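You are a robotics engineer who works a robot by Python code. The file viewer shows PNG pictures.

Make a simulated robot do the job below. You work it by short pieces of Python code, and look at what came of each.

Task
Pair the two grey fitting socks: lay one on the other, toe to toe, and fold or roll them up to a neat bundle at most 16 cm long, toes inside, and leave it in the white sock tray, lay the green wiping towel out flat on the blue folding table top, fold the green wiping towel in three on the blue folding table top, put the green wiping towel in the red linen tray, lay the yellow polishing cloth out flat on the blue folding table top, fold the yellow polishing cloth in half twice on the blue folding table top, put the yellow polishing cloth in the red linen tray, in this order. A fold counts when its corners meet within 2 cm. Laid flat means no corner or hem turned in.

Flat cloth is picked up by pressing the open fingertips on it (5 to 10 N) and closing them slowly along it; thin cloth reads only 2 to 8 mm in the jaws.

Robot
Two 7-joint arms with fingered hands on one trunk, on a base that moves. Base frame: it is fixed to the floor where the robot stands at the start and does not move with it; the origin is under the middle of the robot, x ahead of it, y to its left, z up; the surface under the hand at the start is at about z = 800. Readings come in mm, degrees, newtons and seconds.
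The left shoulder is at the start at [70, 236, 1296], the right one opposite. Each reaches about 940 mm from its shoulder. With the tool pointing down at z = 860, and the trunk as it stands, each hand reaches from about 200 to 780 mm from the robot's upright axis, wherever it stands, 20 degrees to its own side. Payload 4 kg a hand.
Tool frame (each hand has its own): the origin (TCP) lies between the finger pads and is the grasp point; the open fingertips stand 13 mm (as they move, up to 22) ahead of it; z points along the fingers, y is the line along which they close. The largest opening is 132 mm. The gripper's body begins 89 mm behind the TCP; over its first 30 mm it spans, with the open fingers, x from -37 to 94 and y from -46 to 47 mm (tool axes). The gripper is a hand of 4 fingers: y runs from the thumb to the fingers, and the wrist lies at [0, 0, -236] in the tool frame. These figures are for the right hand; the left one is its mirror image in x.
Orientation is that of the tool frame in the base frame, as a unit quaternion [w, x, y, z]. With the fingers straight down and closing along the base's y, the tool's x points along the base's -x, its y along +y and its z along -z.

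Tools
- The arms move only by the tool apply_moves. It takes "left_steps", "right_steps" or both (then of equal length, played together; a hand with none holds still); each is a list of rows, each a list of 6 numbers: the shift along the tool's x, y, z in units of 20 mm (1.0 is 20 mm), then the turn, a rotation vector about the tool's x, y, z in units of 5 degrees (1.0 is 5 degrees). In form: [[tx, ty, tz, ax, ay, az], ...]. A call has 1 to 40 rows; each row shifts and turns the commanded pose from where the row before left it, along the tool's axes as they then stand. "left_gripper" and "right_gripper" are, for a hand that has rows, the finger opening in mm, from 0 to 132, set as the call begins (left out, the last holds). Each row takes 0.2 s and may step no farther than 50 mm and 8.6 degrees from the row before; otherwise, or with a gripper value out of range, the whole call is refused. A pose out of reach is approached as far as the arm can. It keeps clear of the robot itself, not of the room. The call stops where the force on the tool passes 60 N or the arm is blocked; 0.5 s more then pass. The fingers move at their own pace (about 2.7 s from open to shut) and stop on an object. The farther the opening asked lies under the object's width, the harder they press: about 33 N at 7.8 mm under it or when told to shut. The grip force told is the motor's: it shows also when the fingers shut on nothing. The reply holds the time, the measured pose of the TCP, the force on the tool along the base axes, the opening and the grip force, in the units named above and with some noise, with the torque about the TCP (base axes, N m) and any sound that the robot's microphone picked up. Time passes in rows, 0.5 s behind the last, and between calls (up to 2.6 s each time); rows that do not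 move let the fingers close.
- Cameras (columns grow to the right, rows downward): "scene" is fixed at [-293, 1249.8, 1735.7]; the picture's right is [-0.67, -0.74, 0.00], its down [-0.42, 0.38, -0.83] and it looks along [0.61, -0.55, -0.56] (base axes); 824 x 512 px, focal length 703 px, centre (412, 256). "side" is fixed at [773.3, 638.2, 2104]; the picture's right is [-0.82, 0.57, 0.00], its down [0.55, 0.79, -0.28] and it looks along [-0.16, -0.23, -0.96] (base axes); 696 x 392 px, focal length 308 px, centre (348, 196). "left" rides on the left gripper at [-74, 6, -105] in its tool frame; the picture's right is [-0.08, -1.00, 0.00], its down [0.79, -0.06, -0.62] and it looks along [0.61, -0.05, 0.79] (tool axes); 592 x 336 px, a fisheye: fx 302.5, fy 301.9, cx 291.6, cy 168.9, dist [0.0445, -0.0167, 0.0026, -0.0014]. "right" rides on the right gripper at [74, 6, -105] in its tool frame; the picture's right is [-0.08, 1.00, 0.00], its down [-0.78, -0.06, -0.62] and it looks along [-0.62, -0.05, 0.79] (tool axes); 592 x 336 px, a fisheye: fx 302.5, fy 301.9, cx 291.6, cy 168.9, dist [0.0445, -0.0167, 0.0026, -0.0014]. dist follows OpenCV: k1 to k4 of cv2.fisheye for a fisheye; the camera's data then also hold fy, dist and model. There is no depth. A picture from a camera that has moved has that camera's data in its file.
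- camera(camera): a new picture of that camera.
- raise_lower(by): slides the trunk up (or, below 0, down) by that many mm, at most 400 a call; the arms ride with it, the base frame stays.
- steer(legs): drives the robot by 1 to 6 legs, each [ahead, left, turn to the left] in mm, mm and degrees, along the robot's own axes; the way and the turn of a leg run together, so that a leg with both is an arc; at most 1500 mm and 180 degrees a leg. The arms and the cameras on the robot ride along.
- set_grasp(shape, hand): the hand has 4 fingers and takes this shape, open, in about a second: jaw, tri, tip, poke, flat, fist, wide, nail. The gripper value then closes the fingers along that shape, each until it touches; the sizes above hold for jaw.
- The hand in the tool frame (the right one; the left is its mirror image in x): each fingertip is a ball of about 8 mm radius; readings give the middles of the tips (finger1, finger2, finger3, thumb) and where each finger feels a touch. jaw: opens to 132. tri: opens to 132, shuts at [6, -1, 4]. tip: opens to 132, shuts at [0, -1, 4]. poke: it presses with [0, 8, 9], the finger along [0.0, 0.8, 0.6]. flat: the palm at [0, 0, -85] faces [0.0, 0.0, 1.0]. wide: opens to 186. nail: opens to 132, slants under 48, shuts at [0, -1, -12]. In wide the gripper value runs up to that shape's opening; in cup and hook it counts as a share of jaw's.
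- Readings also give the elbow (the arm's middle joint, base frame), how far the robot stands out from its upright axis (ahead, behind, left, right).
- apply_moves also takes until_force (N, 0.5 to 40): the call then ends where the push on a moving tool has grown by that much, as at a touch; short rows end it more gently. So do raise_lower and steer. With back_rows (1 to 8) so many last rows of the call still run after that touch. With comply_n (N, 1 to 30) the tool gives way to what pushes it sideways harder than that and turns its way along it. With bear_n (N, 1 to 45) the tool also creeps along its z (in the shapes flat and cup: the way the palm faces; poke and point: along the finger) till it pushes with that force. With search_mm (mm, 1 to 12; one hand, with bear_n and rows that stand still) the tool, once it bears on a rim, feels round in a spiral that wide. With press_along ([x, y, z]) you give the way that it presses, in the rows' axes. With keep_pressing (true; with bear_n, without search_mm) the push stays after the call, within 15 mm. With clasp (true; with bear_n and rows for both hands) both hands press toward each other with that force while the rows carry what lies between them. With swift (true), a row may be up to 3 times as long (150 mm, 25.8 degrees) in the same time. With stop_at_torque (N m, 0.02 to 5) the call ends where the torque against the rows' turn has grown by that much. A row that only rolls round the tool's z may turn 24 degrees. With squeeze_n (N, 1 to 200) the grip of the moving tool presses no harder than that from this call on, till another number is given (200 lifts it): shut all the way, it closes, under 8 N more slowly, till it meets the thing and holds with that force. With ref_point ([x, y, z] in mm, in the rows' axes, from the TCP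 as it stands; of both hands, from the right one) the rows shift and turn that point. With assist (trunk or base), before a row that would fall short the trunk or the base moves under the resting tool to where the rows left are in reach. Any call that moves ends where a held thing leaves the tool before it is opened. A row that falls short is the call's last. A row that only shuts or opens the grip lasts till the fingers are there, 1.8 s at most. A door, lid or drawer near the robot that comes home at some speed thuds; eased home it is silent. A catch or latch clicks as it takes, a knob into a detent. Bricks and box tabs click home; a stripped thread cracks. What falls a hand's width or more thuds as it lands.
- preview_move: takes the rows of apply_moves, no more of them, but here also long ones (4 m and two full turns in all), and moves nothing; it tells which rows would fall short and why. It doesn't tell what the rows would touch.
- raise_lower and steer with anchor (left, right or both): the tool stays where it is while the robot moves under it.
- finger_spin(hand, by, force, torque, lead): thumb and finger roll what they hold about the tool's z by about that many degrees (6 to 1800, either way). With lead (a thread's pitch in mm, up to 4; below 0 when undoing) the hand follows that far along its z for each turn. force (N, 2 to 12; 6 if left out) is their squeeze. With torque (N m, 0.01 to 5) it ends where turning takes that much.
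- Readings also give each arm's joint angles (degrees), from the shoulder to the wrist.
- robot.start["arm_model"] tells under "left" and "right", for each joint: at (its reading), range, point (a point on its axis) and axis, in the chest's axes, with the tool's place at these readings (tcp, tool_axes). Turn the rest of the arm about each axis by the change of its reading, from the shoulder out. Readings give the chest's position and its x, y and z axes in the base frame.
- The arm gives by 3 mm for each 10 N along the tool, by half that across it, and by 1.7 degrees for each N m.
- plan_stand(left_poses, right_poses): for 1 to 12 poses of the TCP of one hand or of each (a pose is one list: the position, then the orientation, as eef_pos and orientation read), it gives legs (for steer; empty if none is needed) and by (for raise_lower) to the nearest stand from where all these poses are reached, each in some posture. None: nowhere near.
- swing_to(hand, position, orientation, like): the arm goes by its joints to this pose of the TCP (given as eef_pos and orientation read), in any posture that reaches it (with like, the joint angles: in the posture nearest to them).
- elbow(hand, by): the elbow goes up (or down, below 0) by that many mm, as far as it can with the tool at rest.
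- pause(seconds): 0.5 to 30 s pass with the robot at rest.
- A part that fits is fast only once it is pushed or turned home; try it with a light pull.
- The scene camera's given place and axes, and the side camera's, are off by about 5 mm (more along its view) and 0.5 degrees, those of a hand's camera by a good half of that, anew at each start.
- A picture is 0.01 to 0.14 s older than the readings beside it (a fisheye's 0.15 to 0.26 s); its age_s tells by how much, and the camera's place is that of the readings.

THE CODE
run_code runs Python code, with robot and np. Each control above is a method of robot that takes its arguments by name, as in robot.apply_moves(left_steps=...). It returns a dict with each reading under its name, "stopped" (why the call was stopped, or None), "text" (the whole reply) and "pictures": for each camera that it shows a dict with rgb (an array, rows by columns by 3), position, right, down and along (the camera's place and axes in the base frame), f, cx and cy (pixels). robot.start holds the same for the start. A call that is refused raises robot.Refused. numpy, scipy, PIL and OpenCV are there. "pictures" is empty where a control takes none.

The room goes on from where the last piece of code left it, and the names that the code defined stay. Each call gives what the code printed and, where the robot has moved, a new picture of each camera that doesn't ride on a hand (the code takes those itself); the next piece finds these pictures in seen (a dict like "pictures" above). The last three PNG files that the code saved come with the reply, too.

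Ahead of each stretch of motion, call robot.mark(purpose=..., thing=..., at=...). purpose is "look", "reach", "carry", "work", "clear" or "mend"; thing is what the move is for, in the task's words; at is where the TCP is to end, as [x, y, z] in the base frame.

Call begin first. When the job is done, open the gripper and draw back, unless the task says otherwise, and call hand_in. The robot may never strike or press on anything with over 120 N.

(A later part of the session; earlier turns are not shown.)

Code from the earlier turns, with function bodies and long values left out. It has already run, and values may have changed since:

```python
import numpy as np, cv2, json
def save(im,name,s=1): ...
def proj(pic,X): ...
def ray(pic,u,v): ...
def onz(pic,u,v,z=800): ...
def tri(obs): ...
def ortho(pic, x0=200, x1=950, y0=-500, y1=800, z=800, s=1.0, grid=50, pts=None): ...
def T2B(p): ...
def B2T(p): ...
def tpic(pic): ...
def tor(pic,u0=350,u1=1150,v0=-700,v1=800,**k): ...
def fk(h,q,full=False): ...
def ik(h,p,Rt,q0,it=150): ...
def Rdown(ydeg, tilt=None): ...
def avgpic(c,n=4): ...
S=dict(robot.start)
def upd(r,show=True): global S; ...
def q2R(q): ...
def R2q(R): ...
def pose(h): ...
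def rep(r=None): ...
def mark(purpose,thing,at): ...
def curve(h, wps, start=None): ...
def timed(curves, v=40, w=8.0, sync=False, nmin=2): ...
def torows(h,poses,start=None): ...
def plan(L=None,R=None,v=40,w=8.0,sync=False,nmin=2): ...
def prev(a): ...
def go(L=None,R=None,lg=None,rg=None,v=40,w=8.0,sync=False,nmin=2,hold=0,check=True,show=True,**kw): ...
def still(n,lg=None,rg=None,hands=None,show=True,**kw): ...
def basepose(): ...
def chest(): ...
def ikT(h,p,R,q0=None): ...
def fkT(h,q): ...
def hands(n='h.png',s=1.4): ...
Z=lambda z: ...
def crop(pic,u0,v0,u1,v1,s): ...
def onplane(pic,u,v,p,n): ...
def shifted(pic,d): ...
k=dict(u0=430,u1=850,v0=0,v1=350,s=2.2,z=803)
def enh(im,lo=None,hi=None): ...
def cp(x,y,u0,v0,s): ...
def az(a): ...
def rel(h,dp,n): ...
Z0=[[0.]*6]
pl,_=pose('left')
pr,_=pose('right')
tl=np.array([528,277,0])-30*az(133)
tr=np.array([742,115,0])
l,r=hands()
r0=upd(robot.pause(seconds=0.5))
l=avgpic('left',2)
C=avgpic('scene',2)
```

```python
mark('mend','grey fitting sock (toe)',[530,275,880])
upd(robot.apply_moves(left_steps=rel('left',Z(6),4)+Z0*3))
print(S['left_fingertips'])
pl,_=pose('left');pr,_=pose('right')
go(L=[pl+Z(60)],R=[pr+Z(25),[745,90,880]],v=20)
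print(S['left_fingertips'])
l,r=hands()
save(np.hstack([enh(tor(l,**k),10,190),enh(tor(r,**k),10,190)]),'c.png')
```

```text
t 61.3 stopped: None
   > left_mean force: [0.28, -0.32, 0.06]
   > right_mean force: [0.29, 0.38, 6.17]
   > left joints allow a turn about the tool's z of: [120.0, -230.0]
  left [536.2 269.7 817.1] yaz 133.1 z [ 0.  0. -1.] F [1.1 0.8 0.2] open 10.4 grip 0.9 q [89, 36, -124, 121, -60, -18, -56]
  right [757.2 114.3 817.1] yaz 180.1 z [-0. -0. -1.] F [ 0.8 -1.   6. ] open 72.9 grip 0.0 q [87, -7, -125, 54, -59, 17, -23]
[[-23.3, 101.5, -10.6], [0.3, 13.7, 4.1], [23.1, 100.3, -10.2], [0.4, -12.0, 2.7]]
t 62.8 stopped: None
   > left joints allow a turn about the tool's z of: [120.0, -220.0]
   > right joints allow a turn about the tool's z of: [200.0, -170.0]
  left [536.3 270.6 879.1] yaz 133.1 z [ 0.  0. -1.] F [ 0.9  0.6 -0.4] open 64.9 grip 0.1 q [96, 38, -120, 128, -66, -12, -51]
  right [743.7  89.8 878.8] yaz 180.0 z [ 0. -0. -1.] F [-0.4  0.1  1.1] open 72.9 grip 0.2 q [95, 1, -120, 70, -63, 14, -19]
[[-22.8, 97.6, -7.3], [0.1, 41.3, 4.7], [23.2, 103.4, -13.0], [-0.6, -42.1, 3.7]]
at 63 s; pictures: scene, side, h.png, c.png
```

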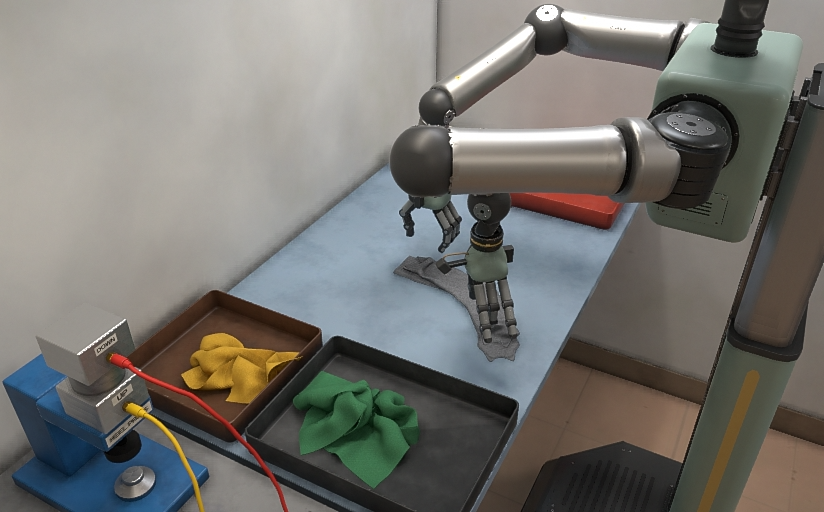

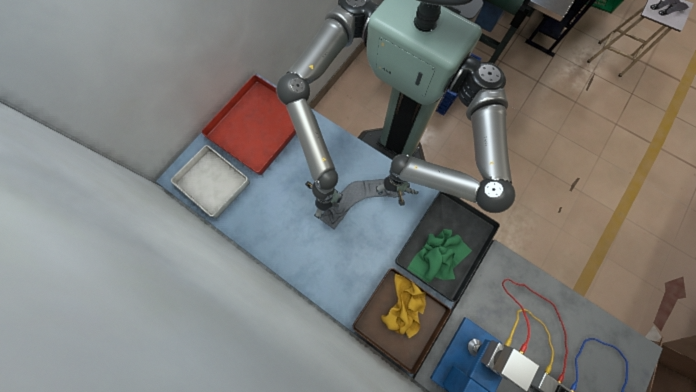

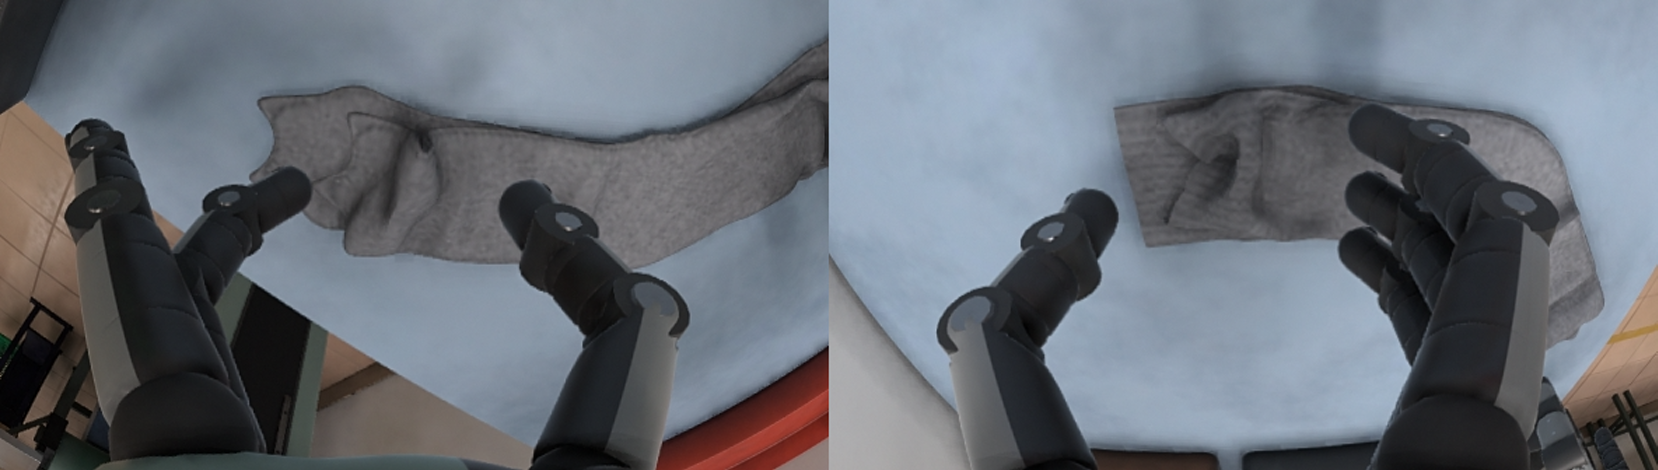

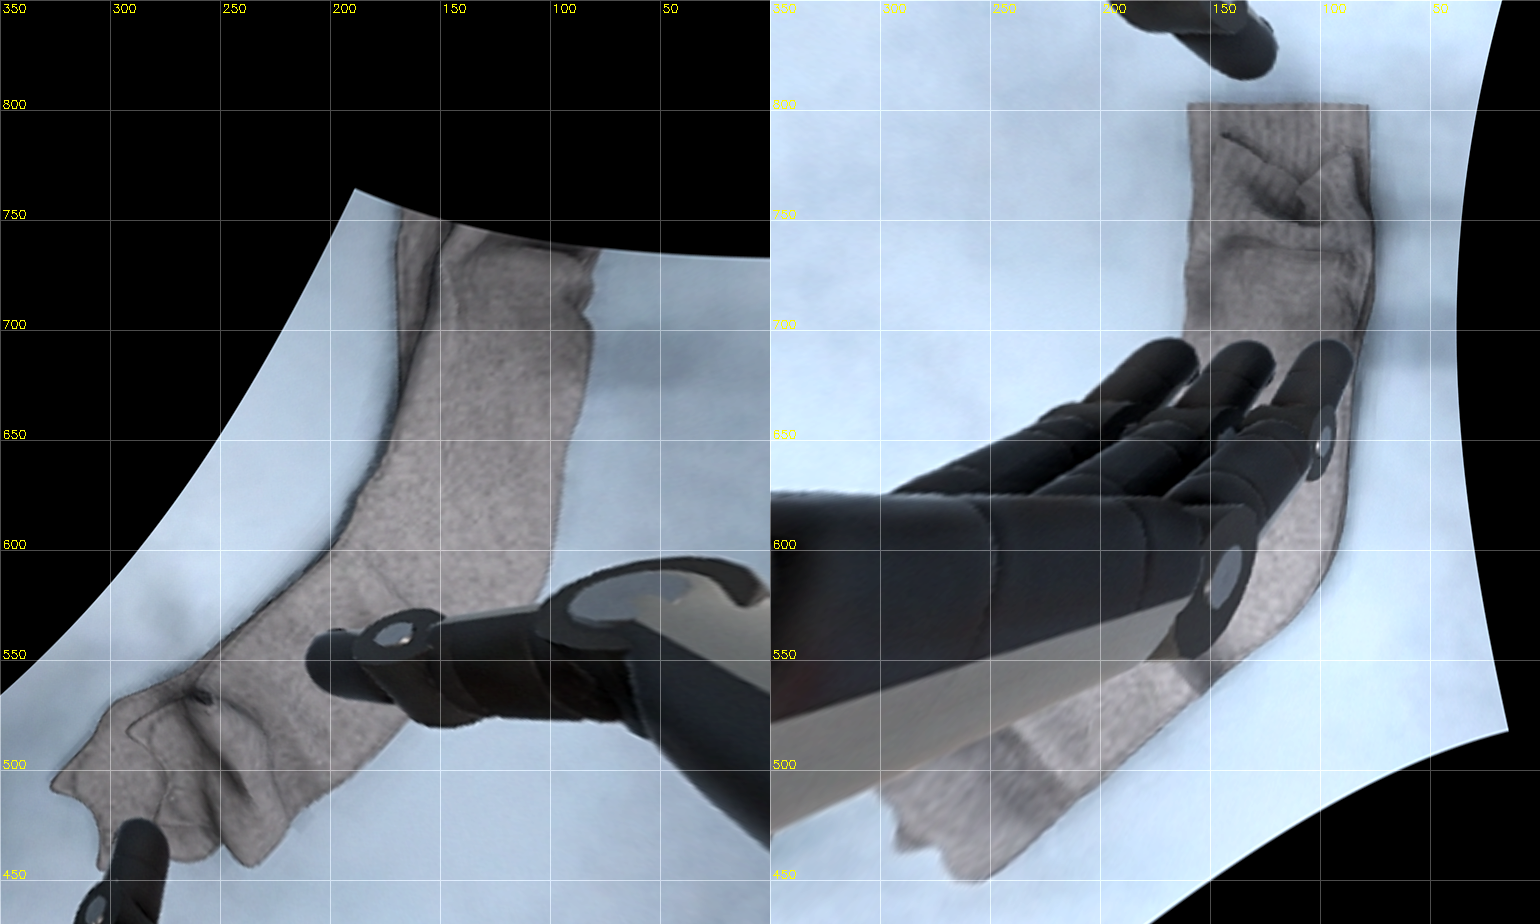

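```python
tl=np.array([502,265,0])-28*az(125)
mark('mend','grey fitting sock (toe)',tl+Z(818))
upd(robot.set_grasp(shape='jaw',hand='left'),False)
go(L=[(tl+Z(850),Rdown(125)),tl+Z(838)],lg=40,v=4.5,show=False)
go(L=[tl+Z(820)],v=9,hold=3,bear_n=4)
print(S['left_ft_torque'])
upd(robot.apply_moves(left_steps=rel('left',18*az(125),4)+Z0*1,left_gripper=76,bear_n=4))
l,r=hands()
save(np.hstack([enh(tor(l,**k),10,190),enh(tor(r,**k),10,190)]),'c.png')
```

```text
t 68.8 stopped: None
   > left_mean force: [-0.56, -0.24, 7.01]
   > right_mean force: [-0.32, -0.26, -0.27]
   > left joints allow a turn about the tool's z of: [120.0, -230.0]
  left [518.5 241.9 817.7] yaz 125.1 z [-0.  0. -1.] F [-0.8 -0.5  4.6] open 40.4 grip 0.0 q [88, 31, -123, 123, -61, -19, -57]
  right [743.7  89.6 878.5] yaz 180.0 z [ 0. -0. -1.] F [ 0.  -0.2 -0.1] open 72.9 grip 0.1 q [95, 1, -120, 70, -63, 14, -19]
[-0.01, 0.02, 0.03]
t 70.3 stopped: None
   > left joints allow a turn about the tool's z of: [120.0, -230.0]
  left [506.6 257.5 817.1] yaz 125.1 z [-0. -0. -1.] F [-0.6 -0.3  2.5] open 42.3 grip 19.4 q [88, 34, -124, 125, -61, -21, -58]
  right [743.7  89.7 878.9] yaz 180.0 z [ 0. -0. -1.] F [-0.2 -0.6  0.5] open 72.9 grip 0.1 q [95, 1, -120, 70, -63, 14, -19]
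at 71 s; pictures: scene, side, h.png, c.png
```

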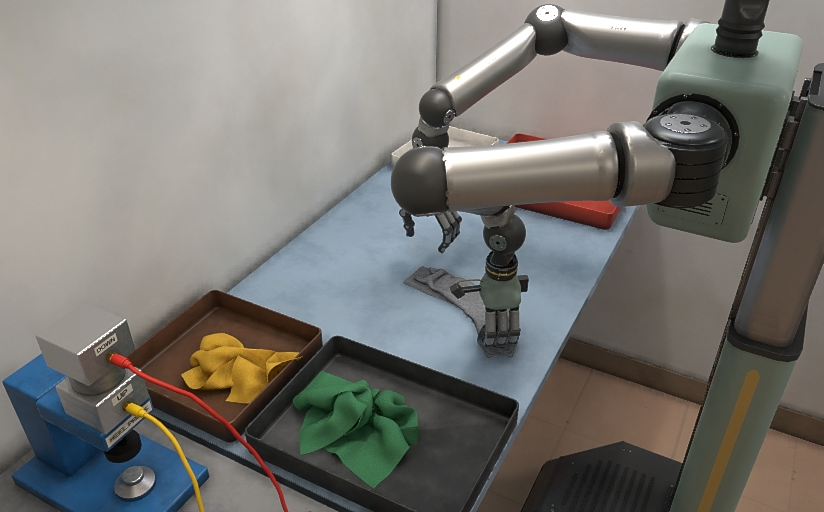

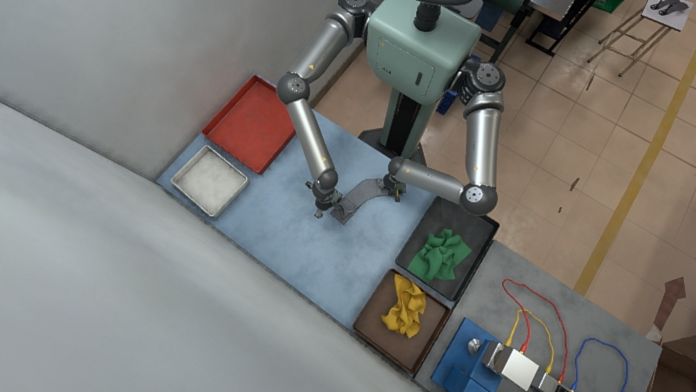

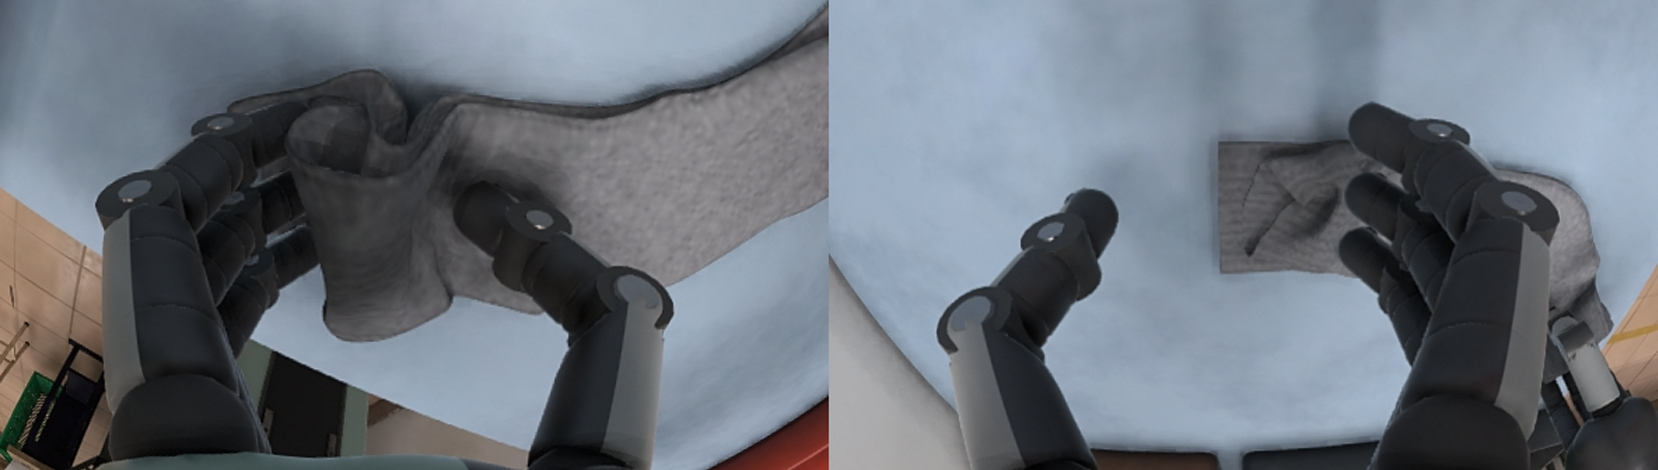

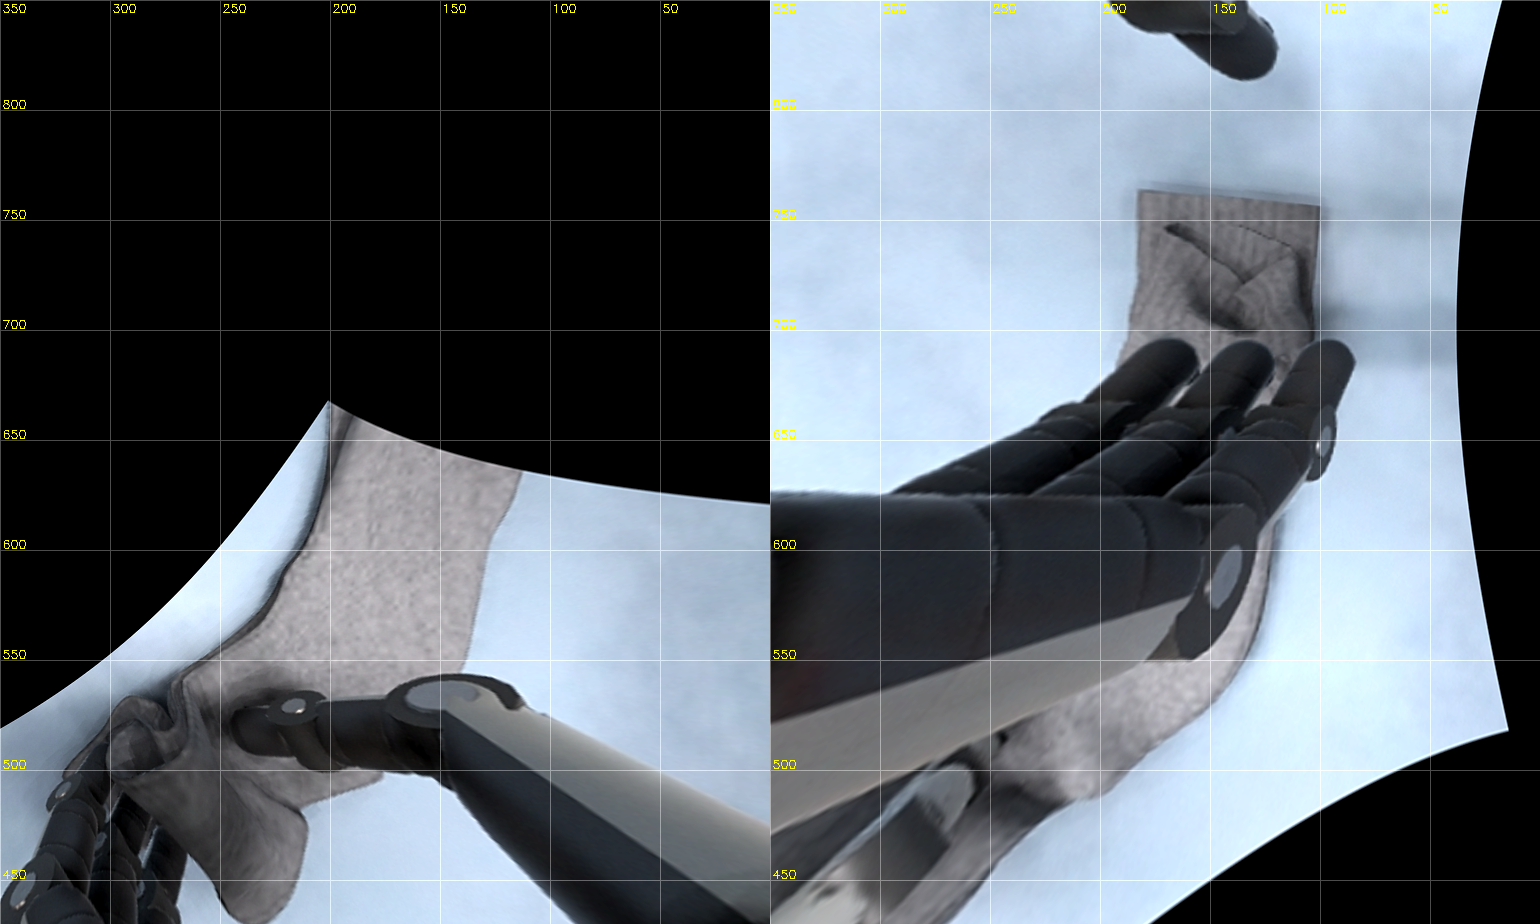

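```python
r0=upd(robot.pause(seconds=0.5));print(S['left_fingertips'])
mark('mend','grey fitting socks (toes)',[500,255,900])
pl,_=pose('left')
go(L=[pl+Z(25),[490,250,900]],v=15,lg=90)
print(S['left_fingertips'])
l,r=hands()
k=dict(u0=400,u1=820,v0=30,v1=380,s=2.2,z=803)
C=avgpic('scene',2)
save(np.hstack([enh(tor(l,**k),10,190),enh(tor(r,**k),10,190)]),'c.png');save(crop(C,380,200,580,380,5),'b.png')
```

```text
t 71.8 stopped: None
   > left_mean force: [0.13, 0.03, 2.95]
   > right_mean force: [0.23, -0.54, 0.32]
  left [507.7 257.8 816.7] yaz 125.1 z [-0. -0. -1.] F [0.2 0.2 3. ] open 26.2 grip 0.6 q [88, 34, -124, 125, -61, -21, -58]
  right [743.7  89.8 878.8] yaz 180.0 z [ 0. -0. -1.] F [-0.4  0.3 -0.2] open 72.9 grip 0.1 q [95, 1, -120, 70, -63, 14, -19]
[[-22.3, 22.1, 4.3], [-0.3, 21.3, 5.1], [23.3, 19.4, 4.4], [0.4, -18.5, 3.3]]
t 73.5 stopped: None
   > left joints allow a turn about the tool's z of: [120.0, -220.0]
  left [489.3 250.  898.4] yaz 125.1 z [ 0. -0. -1.] F [ 0.6 -0.6 -0.3] open 89.5 grip 0.1 q [97, 35, -118, 137, -69, -14, -46]
  right [743.6  89.7 878.9] yaz 180.0 z [ 0. -0. -1.] F [ 0.2 -0.4 -0.4] open 72.9 grip 0.0 q [95, 1, -120, 70, -63, 14, -19]
[[-22.8, 53.2, 5.6], [-0.9, 52.9, 6.4], [23.0, 52.5, 4.9], [0.8, -54.0, 4.3]]
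at 74 s; pictures: scene, side, h.png, c.png, b.png
```

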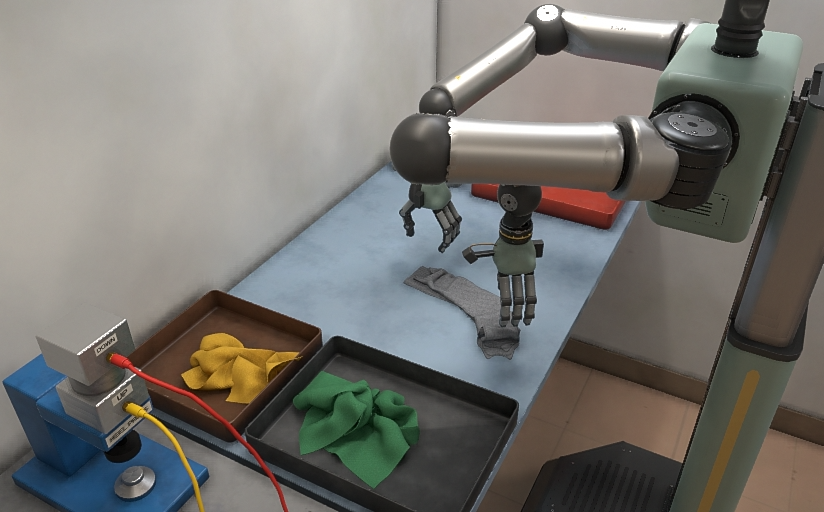

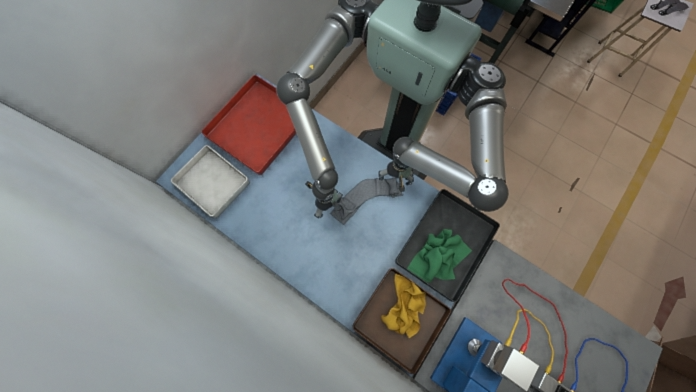

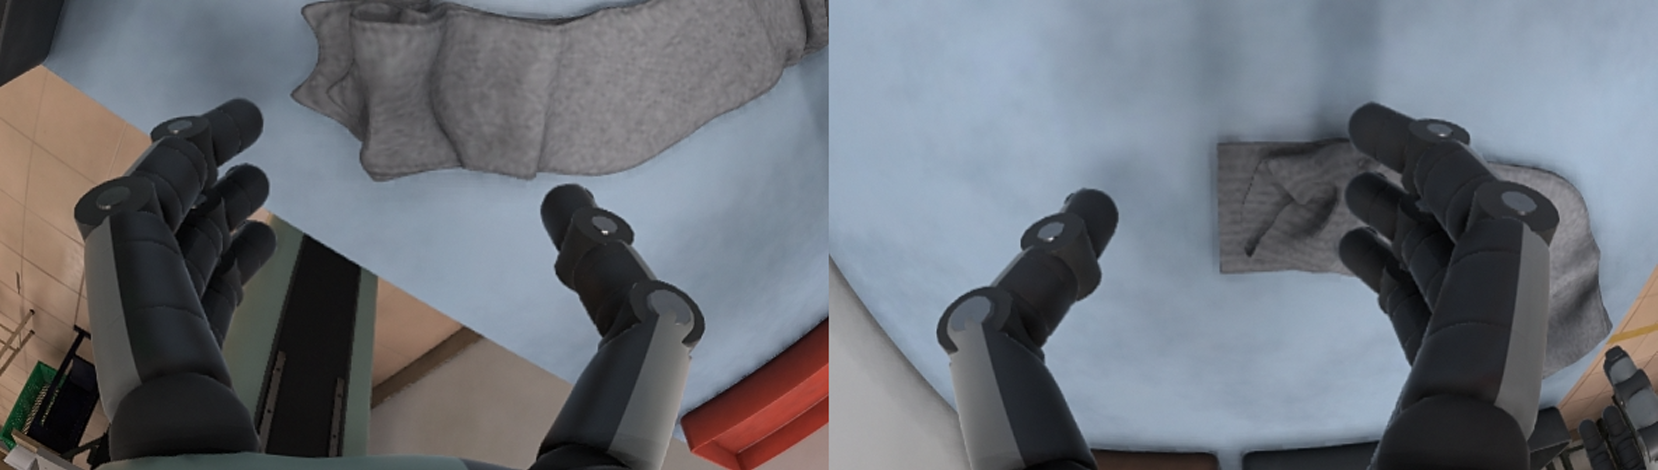

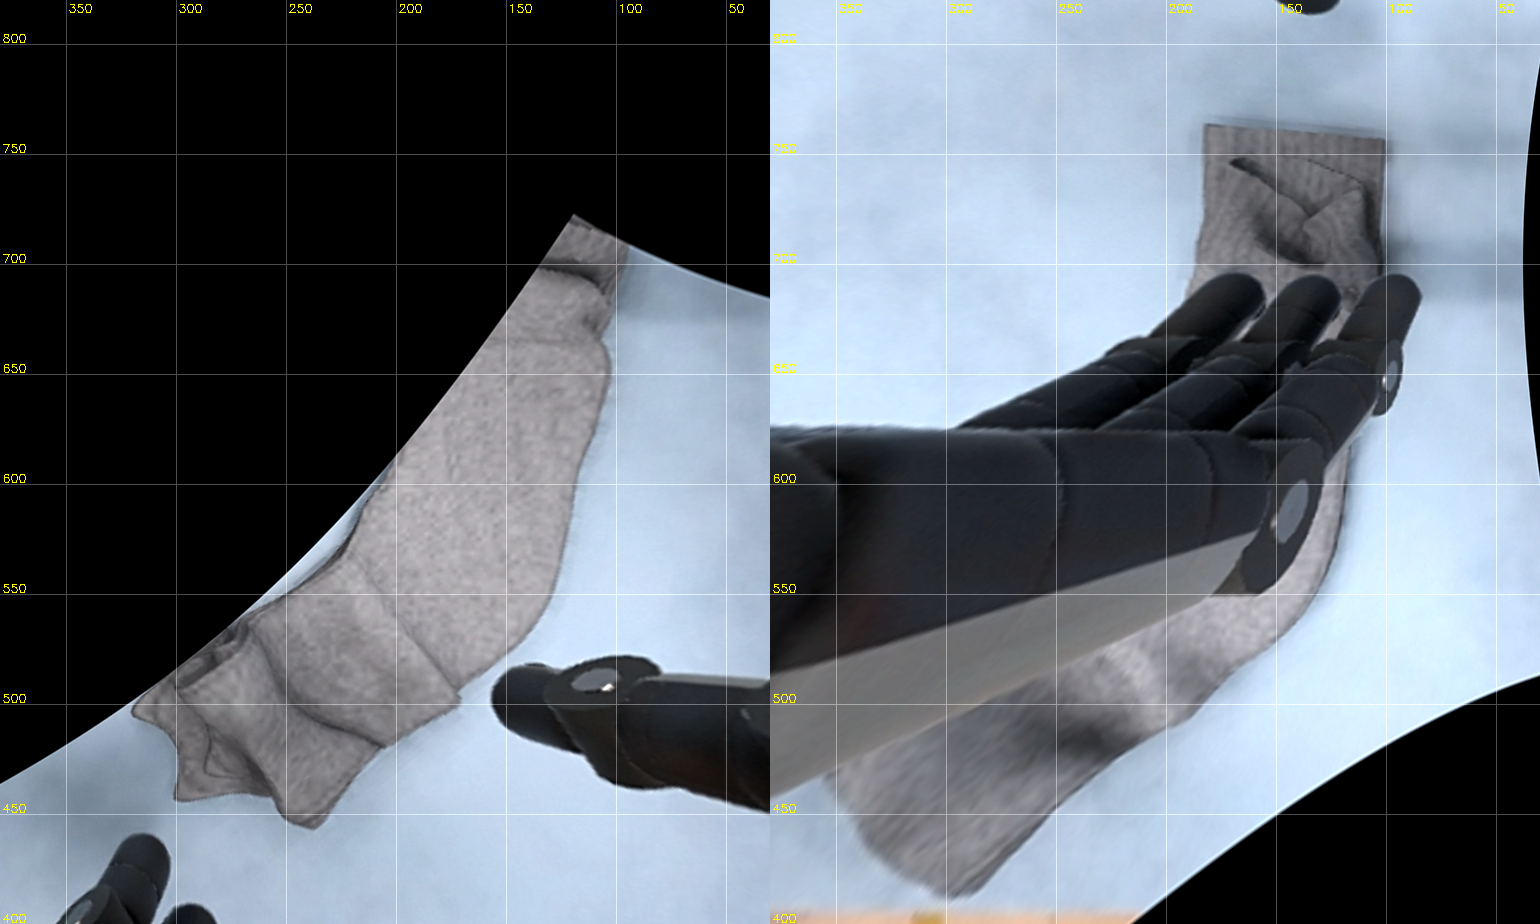

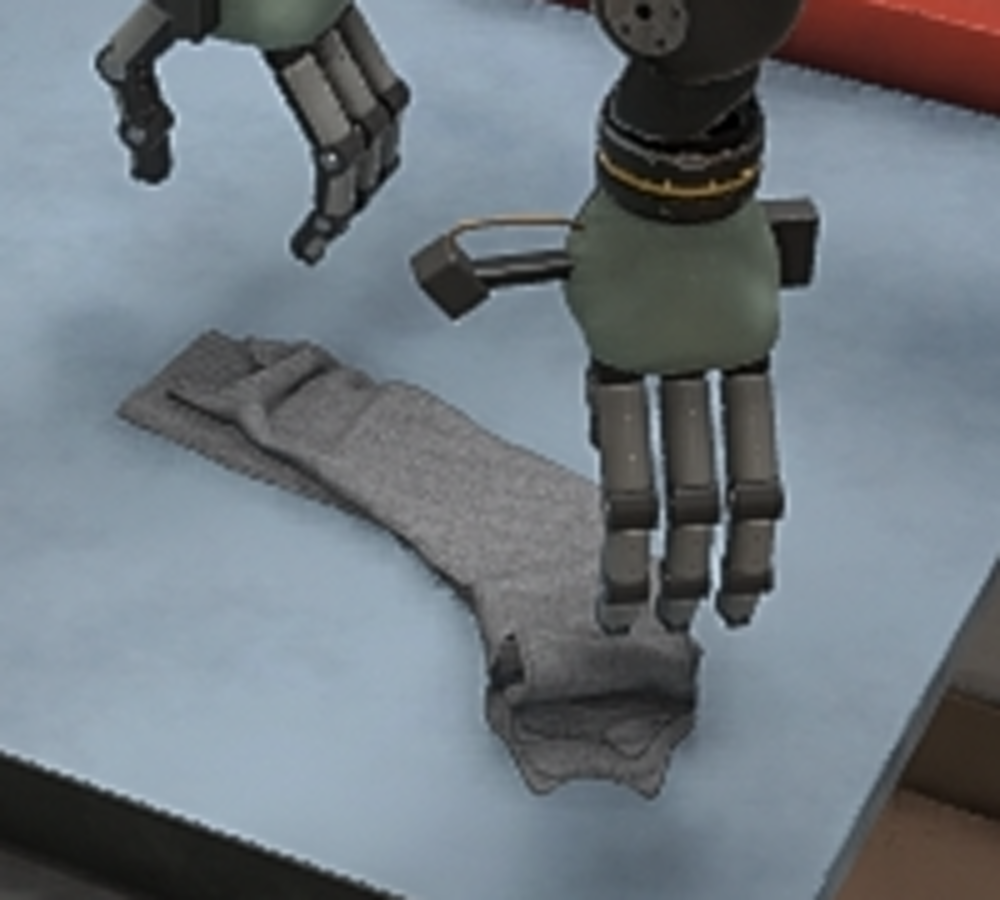

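```python
tl=np.array([492,280,0.])
mark('reach','grey fitting socks (toes)',tl+Z(817))
go(L=[(tl+Z(862),Rdown(125)),tl+Z(840),tl+Z(819)],lg=58,v=14,show=False)
still(3,hands=['left'],bear_n=6)
upd(robot.apply_moves(left_steps=rel('left',-24*az(125),6)+Z0*2,left_gripper=0,bear_n=6,squeeze_n=12))
print(S['left_fingertips'])
l,r=hands()
```

```text
t 76.5 stopped: None
   > left_mean force: [-0.09, 0.13, 1.85]
   > right_mean force: [-0.25, 0.1, 0.02]
   > left joints allow a turn about the tool's z of: [110.0, -230.0]
  left [491.2 279.7 817.1] yaz 125.0 z [ 0. -0. -1.] F [-0.7  0.1  2.8] open 57.9 grip 0.1 q [88, 39, -125, 129, -61, -23, -60]
  right [743.7  89.9 878.9] yaz 180.0 z [ 0. -0. -1.] F [-0.1  0.1 -1.2] open 72.9 grip 0.1 q [95, 1, -120, 71, -64, 14, -19]
t 78.6 stopped: None
   > left_mean force: [0.49, -0.15, 7.3]
   > right_mean force: [-0.02, -0.44, -0.27]
   > left joints allow a turn about the tool's z of: [120.0, -230.0]
  left [506.1 258.6 817.7] yaz 125.2 z [ 0.01 -0.   -1.  ] F [ 0.6 -1.6  7.8] open 7.4 grip 0.2 q [88, 35, -123, 126, -62, -21, -58]
  right [743.6  89.5 878.9] yaz 180.0 z [ 0. -0. -1.] F [ 0.2 -0.2  0.1] open 72.9 grip 0.0 q [95, 1, -120, 71, -64, 14, -19]
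[[-22.8, 8.3, 6.3], [0.1, 11.8, 6.2], [22.5, 10.6, 5.5], [-0.4, -16.1, 4.3]]
at 79 s; pictures: scene, side, h.png
```

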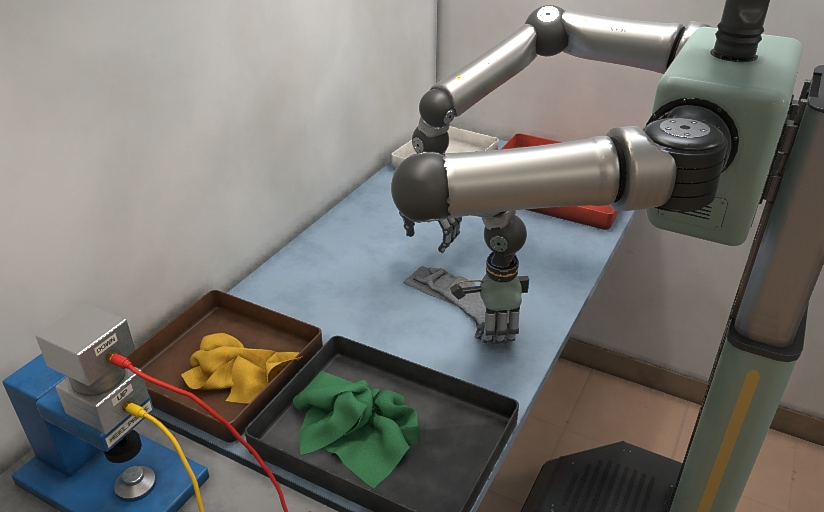

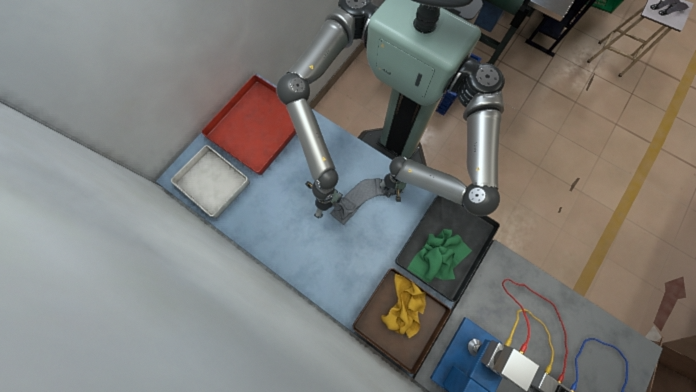

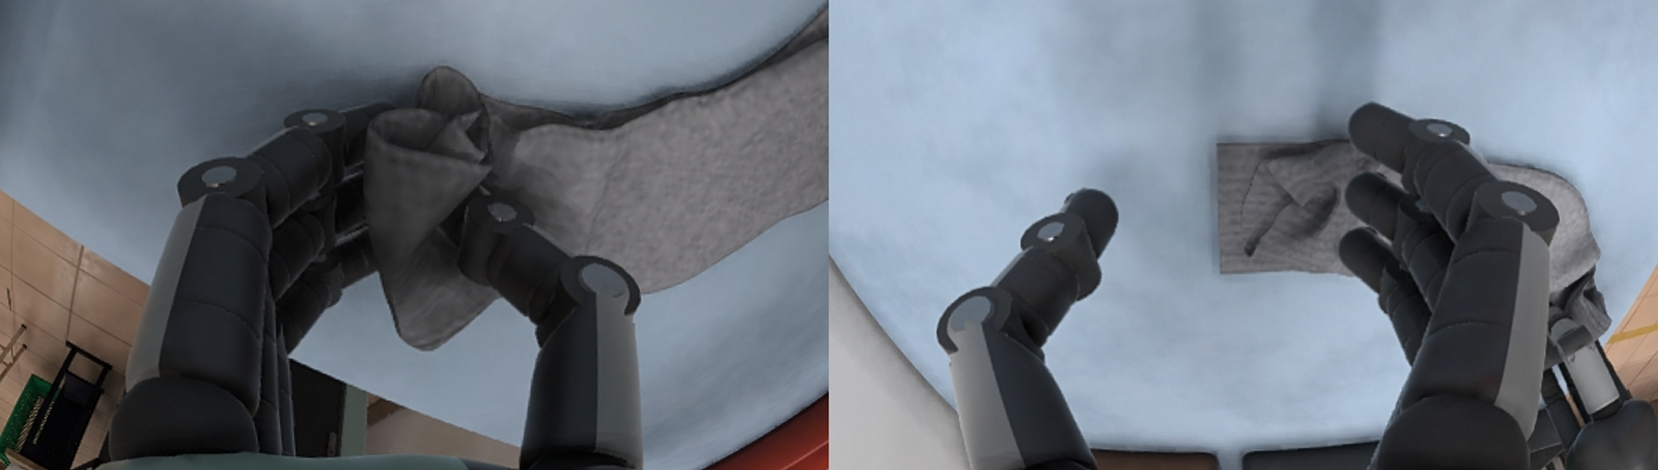

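```python
mark('work','grey fitting socks (fold the feet in)',[622,156,830])
go(L=[[512,248,850],[535,208,885],([575,176,888],Rdown(160)),[610,160,862],([622,156,834],Rdown(170))],R=[[770,20,900]],v=16)
print(S['left_fingertips'])
l,r=hands()
C=avgpic('scene',2);Sd=avgpic('side',2)
save(crop(C,380,200,580,380,5),'b.png');save(np.hstack([enh(tor(l,**k),10,190),enh(tor(r,**k),10,190)]),'c.png')
```

```text
t 83.0 stopped: None
   > left joints allow a turn about the tool's z of: [170.0, -190.0]
   > right joints allow a turn about the tool's z of: [210.0, -160.0]
  left [619.8 157.8 830.9] yaz 169.8 z [-0.  0. -1.] F [0.3 0.4 0.7] open 0.9 grip 12.2 q [88, 18, -113, 101, -67, -6, -18]
  right [770.6  19.5 899.1] yaz 180.0 z [ 0.01 -0.   -1.  ] F [ 0.2 -0.2  0.5] open 72.8 grip 0.1 q [99, 10, -121, 73, -64, 16, -25]
[[-22.5, -1.5, 3.9], [-0.1, 7.6, 7.5], [22.6, 1.6, 5.3], [0.4, -16.3, 2.6]]
at 83 s; pictures: scene, side, h.png, b.png, c.png
```

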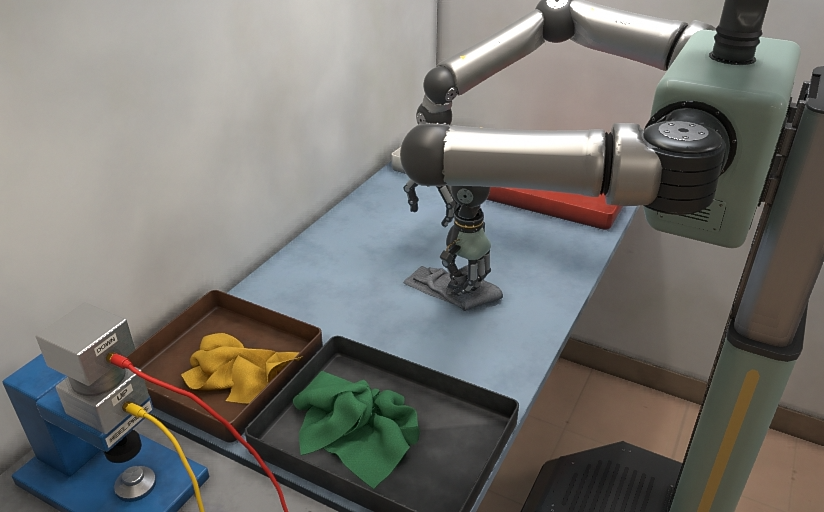

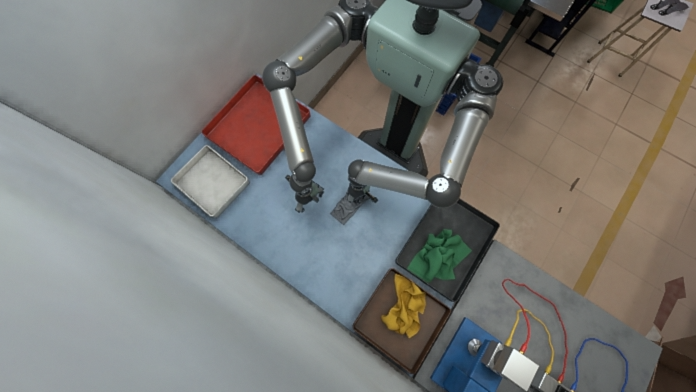

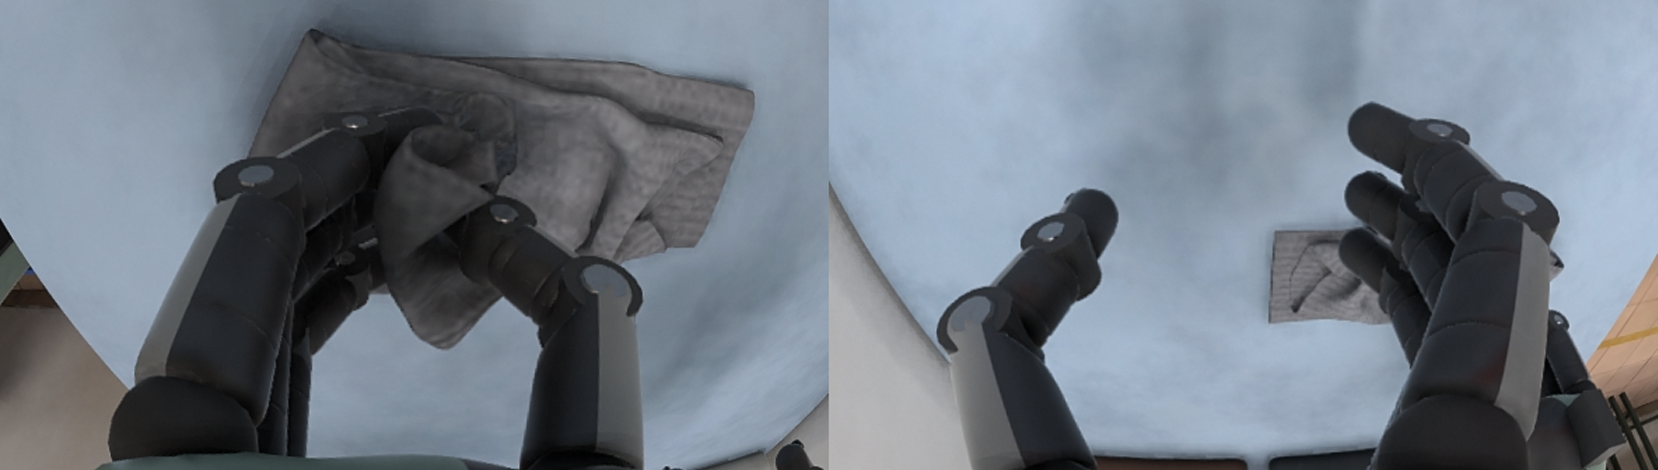

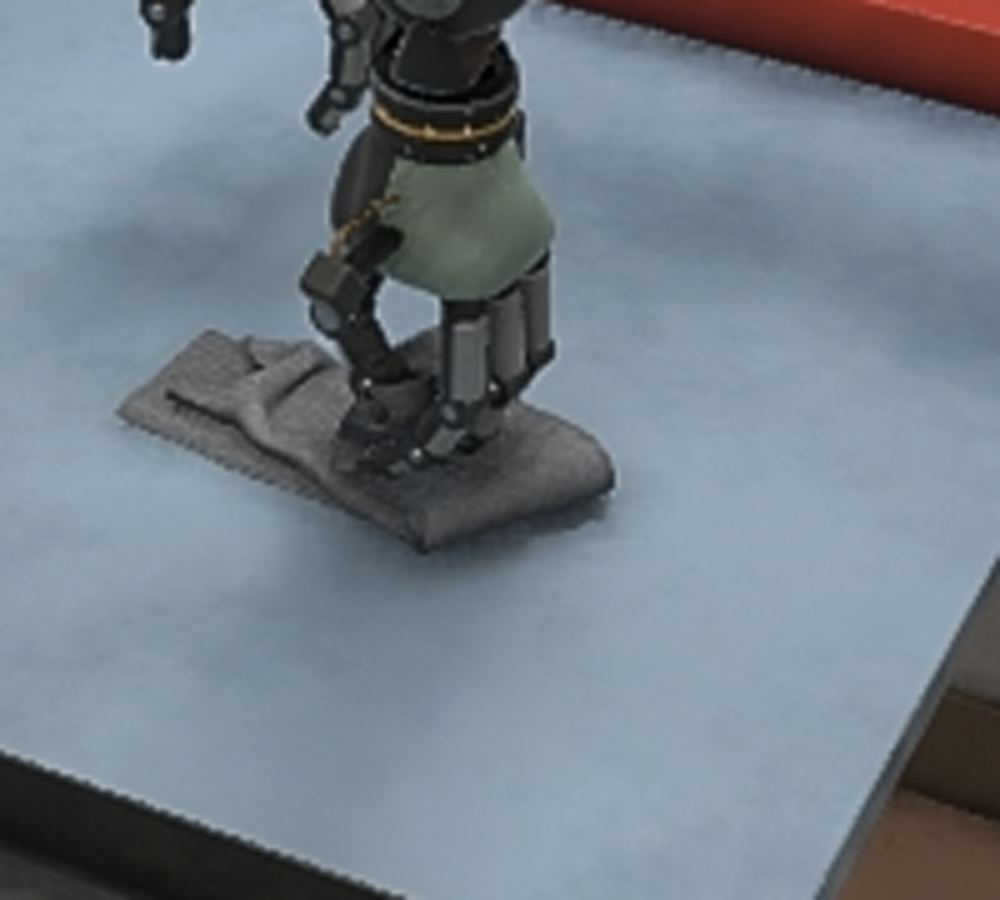

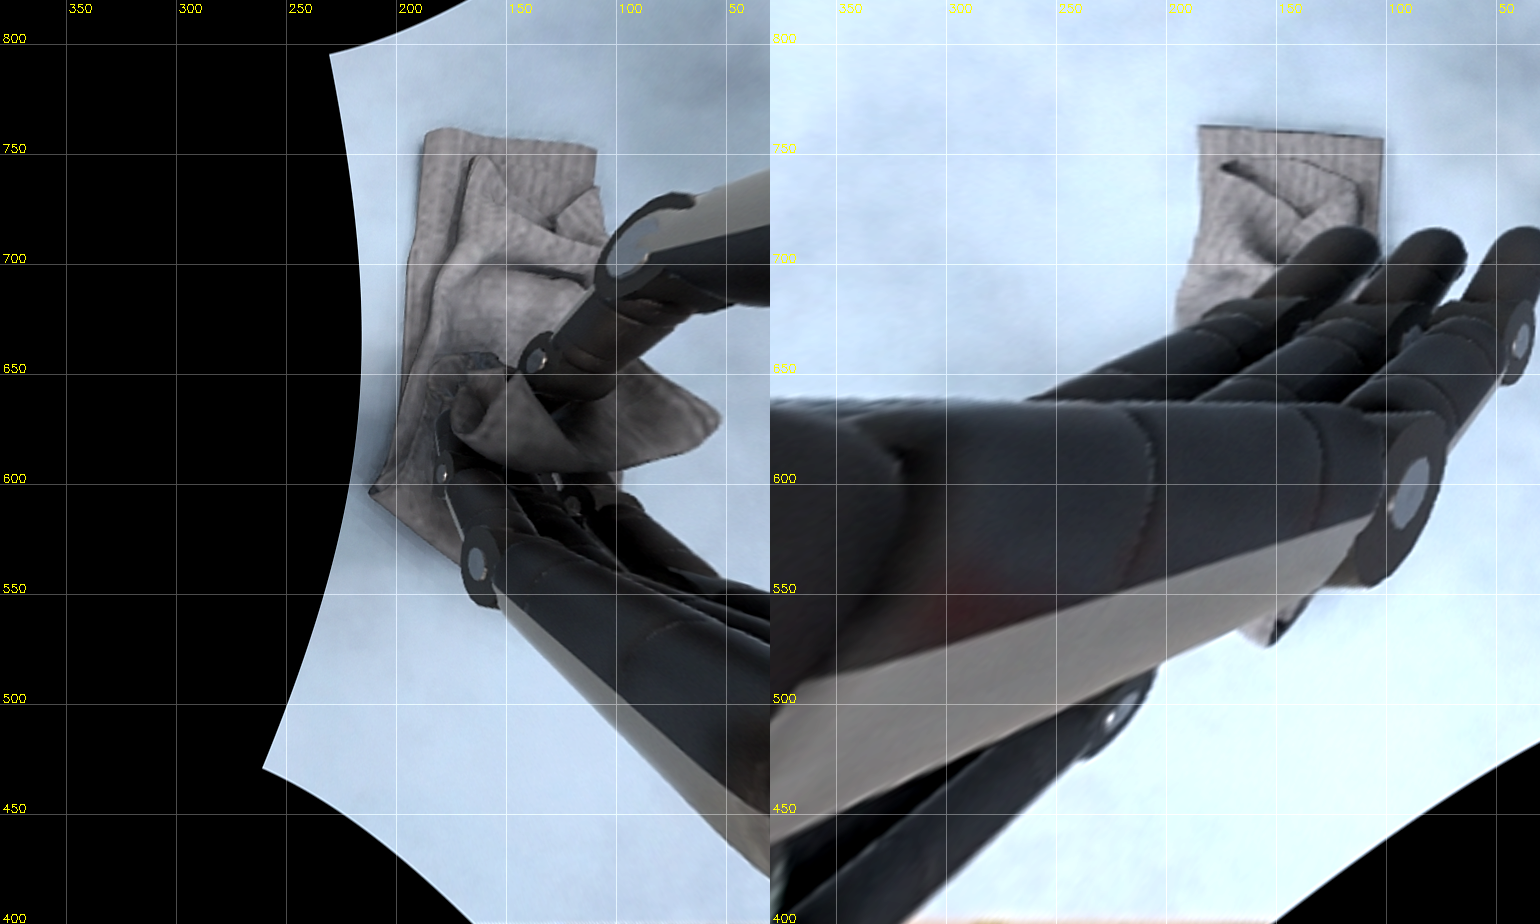

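```python
mark('clear','grey fitting socks',[590,175,900])
still(5,lg=40)
go(L=[[605,160,845],[585,168,870],[590,185,905]],v=16)
l,r=hands()
C=avgpic('scene',2);Sd=avgpic('side',2)
k=dict(u0=480,u1=820,v0=0,v1=280,s=2.8,z=803)
save(crop(C,380,220,540,340,6),'b.png');save(np.hstack([enh(tor(l,**k),10,190),enh(tor(r,**k),10,190)]),'c.png')
```

```text
t 85.5 stopped: None
   > left_mean force: [-0.01, 0.1, 0.31]
   > right_mean force: [0.03, -0.01, 0.11]
   > left joints allow a turn about the tool's z of: [170.0, -190.0]
  left [622.4 157.6 830.6] yaz 169.8 z [-0.  0. -1.] F [-0.7 -0.9 -0.5] open 41.7 grip 0.0 q [88, 18, -113, 101, -67, -6, -18]
  right [770.6  19.6 898.8] yaz 180.0 z [ 0.01 -0.   -1.  ] F [-0.4  0.3  0.3] open 72.8 grip 0.1 q [99, 10, -121, 73, -64, 16, -25]
t 87.6 stopped: None
   > left joints allow a turn about the tool's z of: [170.0, -180.0]
  left [588.3 184.9 904.7] yaz 169.8 z [-0.  0. -1.] F [-0.6  0.5  0.1] open 41.7 grip 0.0 q [95, 25, -111, 116, -71, -3, -10]
  right [770.6  19.7 898.9] yaz 180.0 z [ 0.01 -0.   -1.  ] F [0.7 0.6 0.1] open 72.8 grip 0.0 q [98, 9, -121, 72, -64, 16, -25]
at 88 s; pictures: scene, side, h.png, b.png, c.png
```

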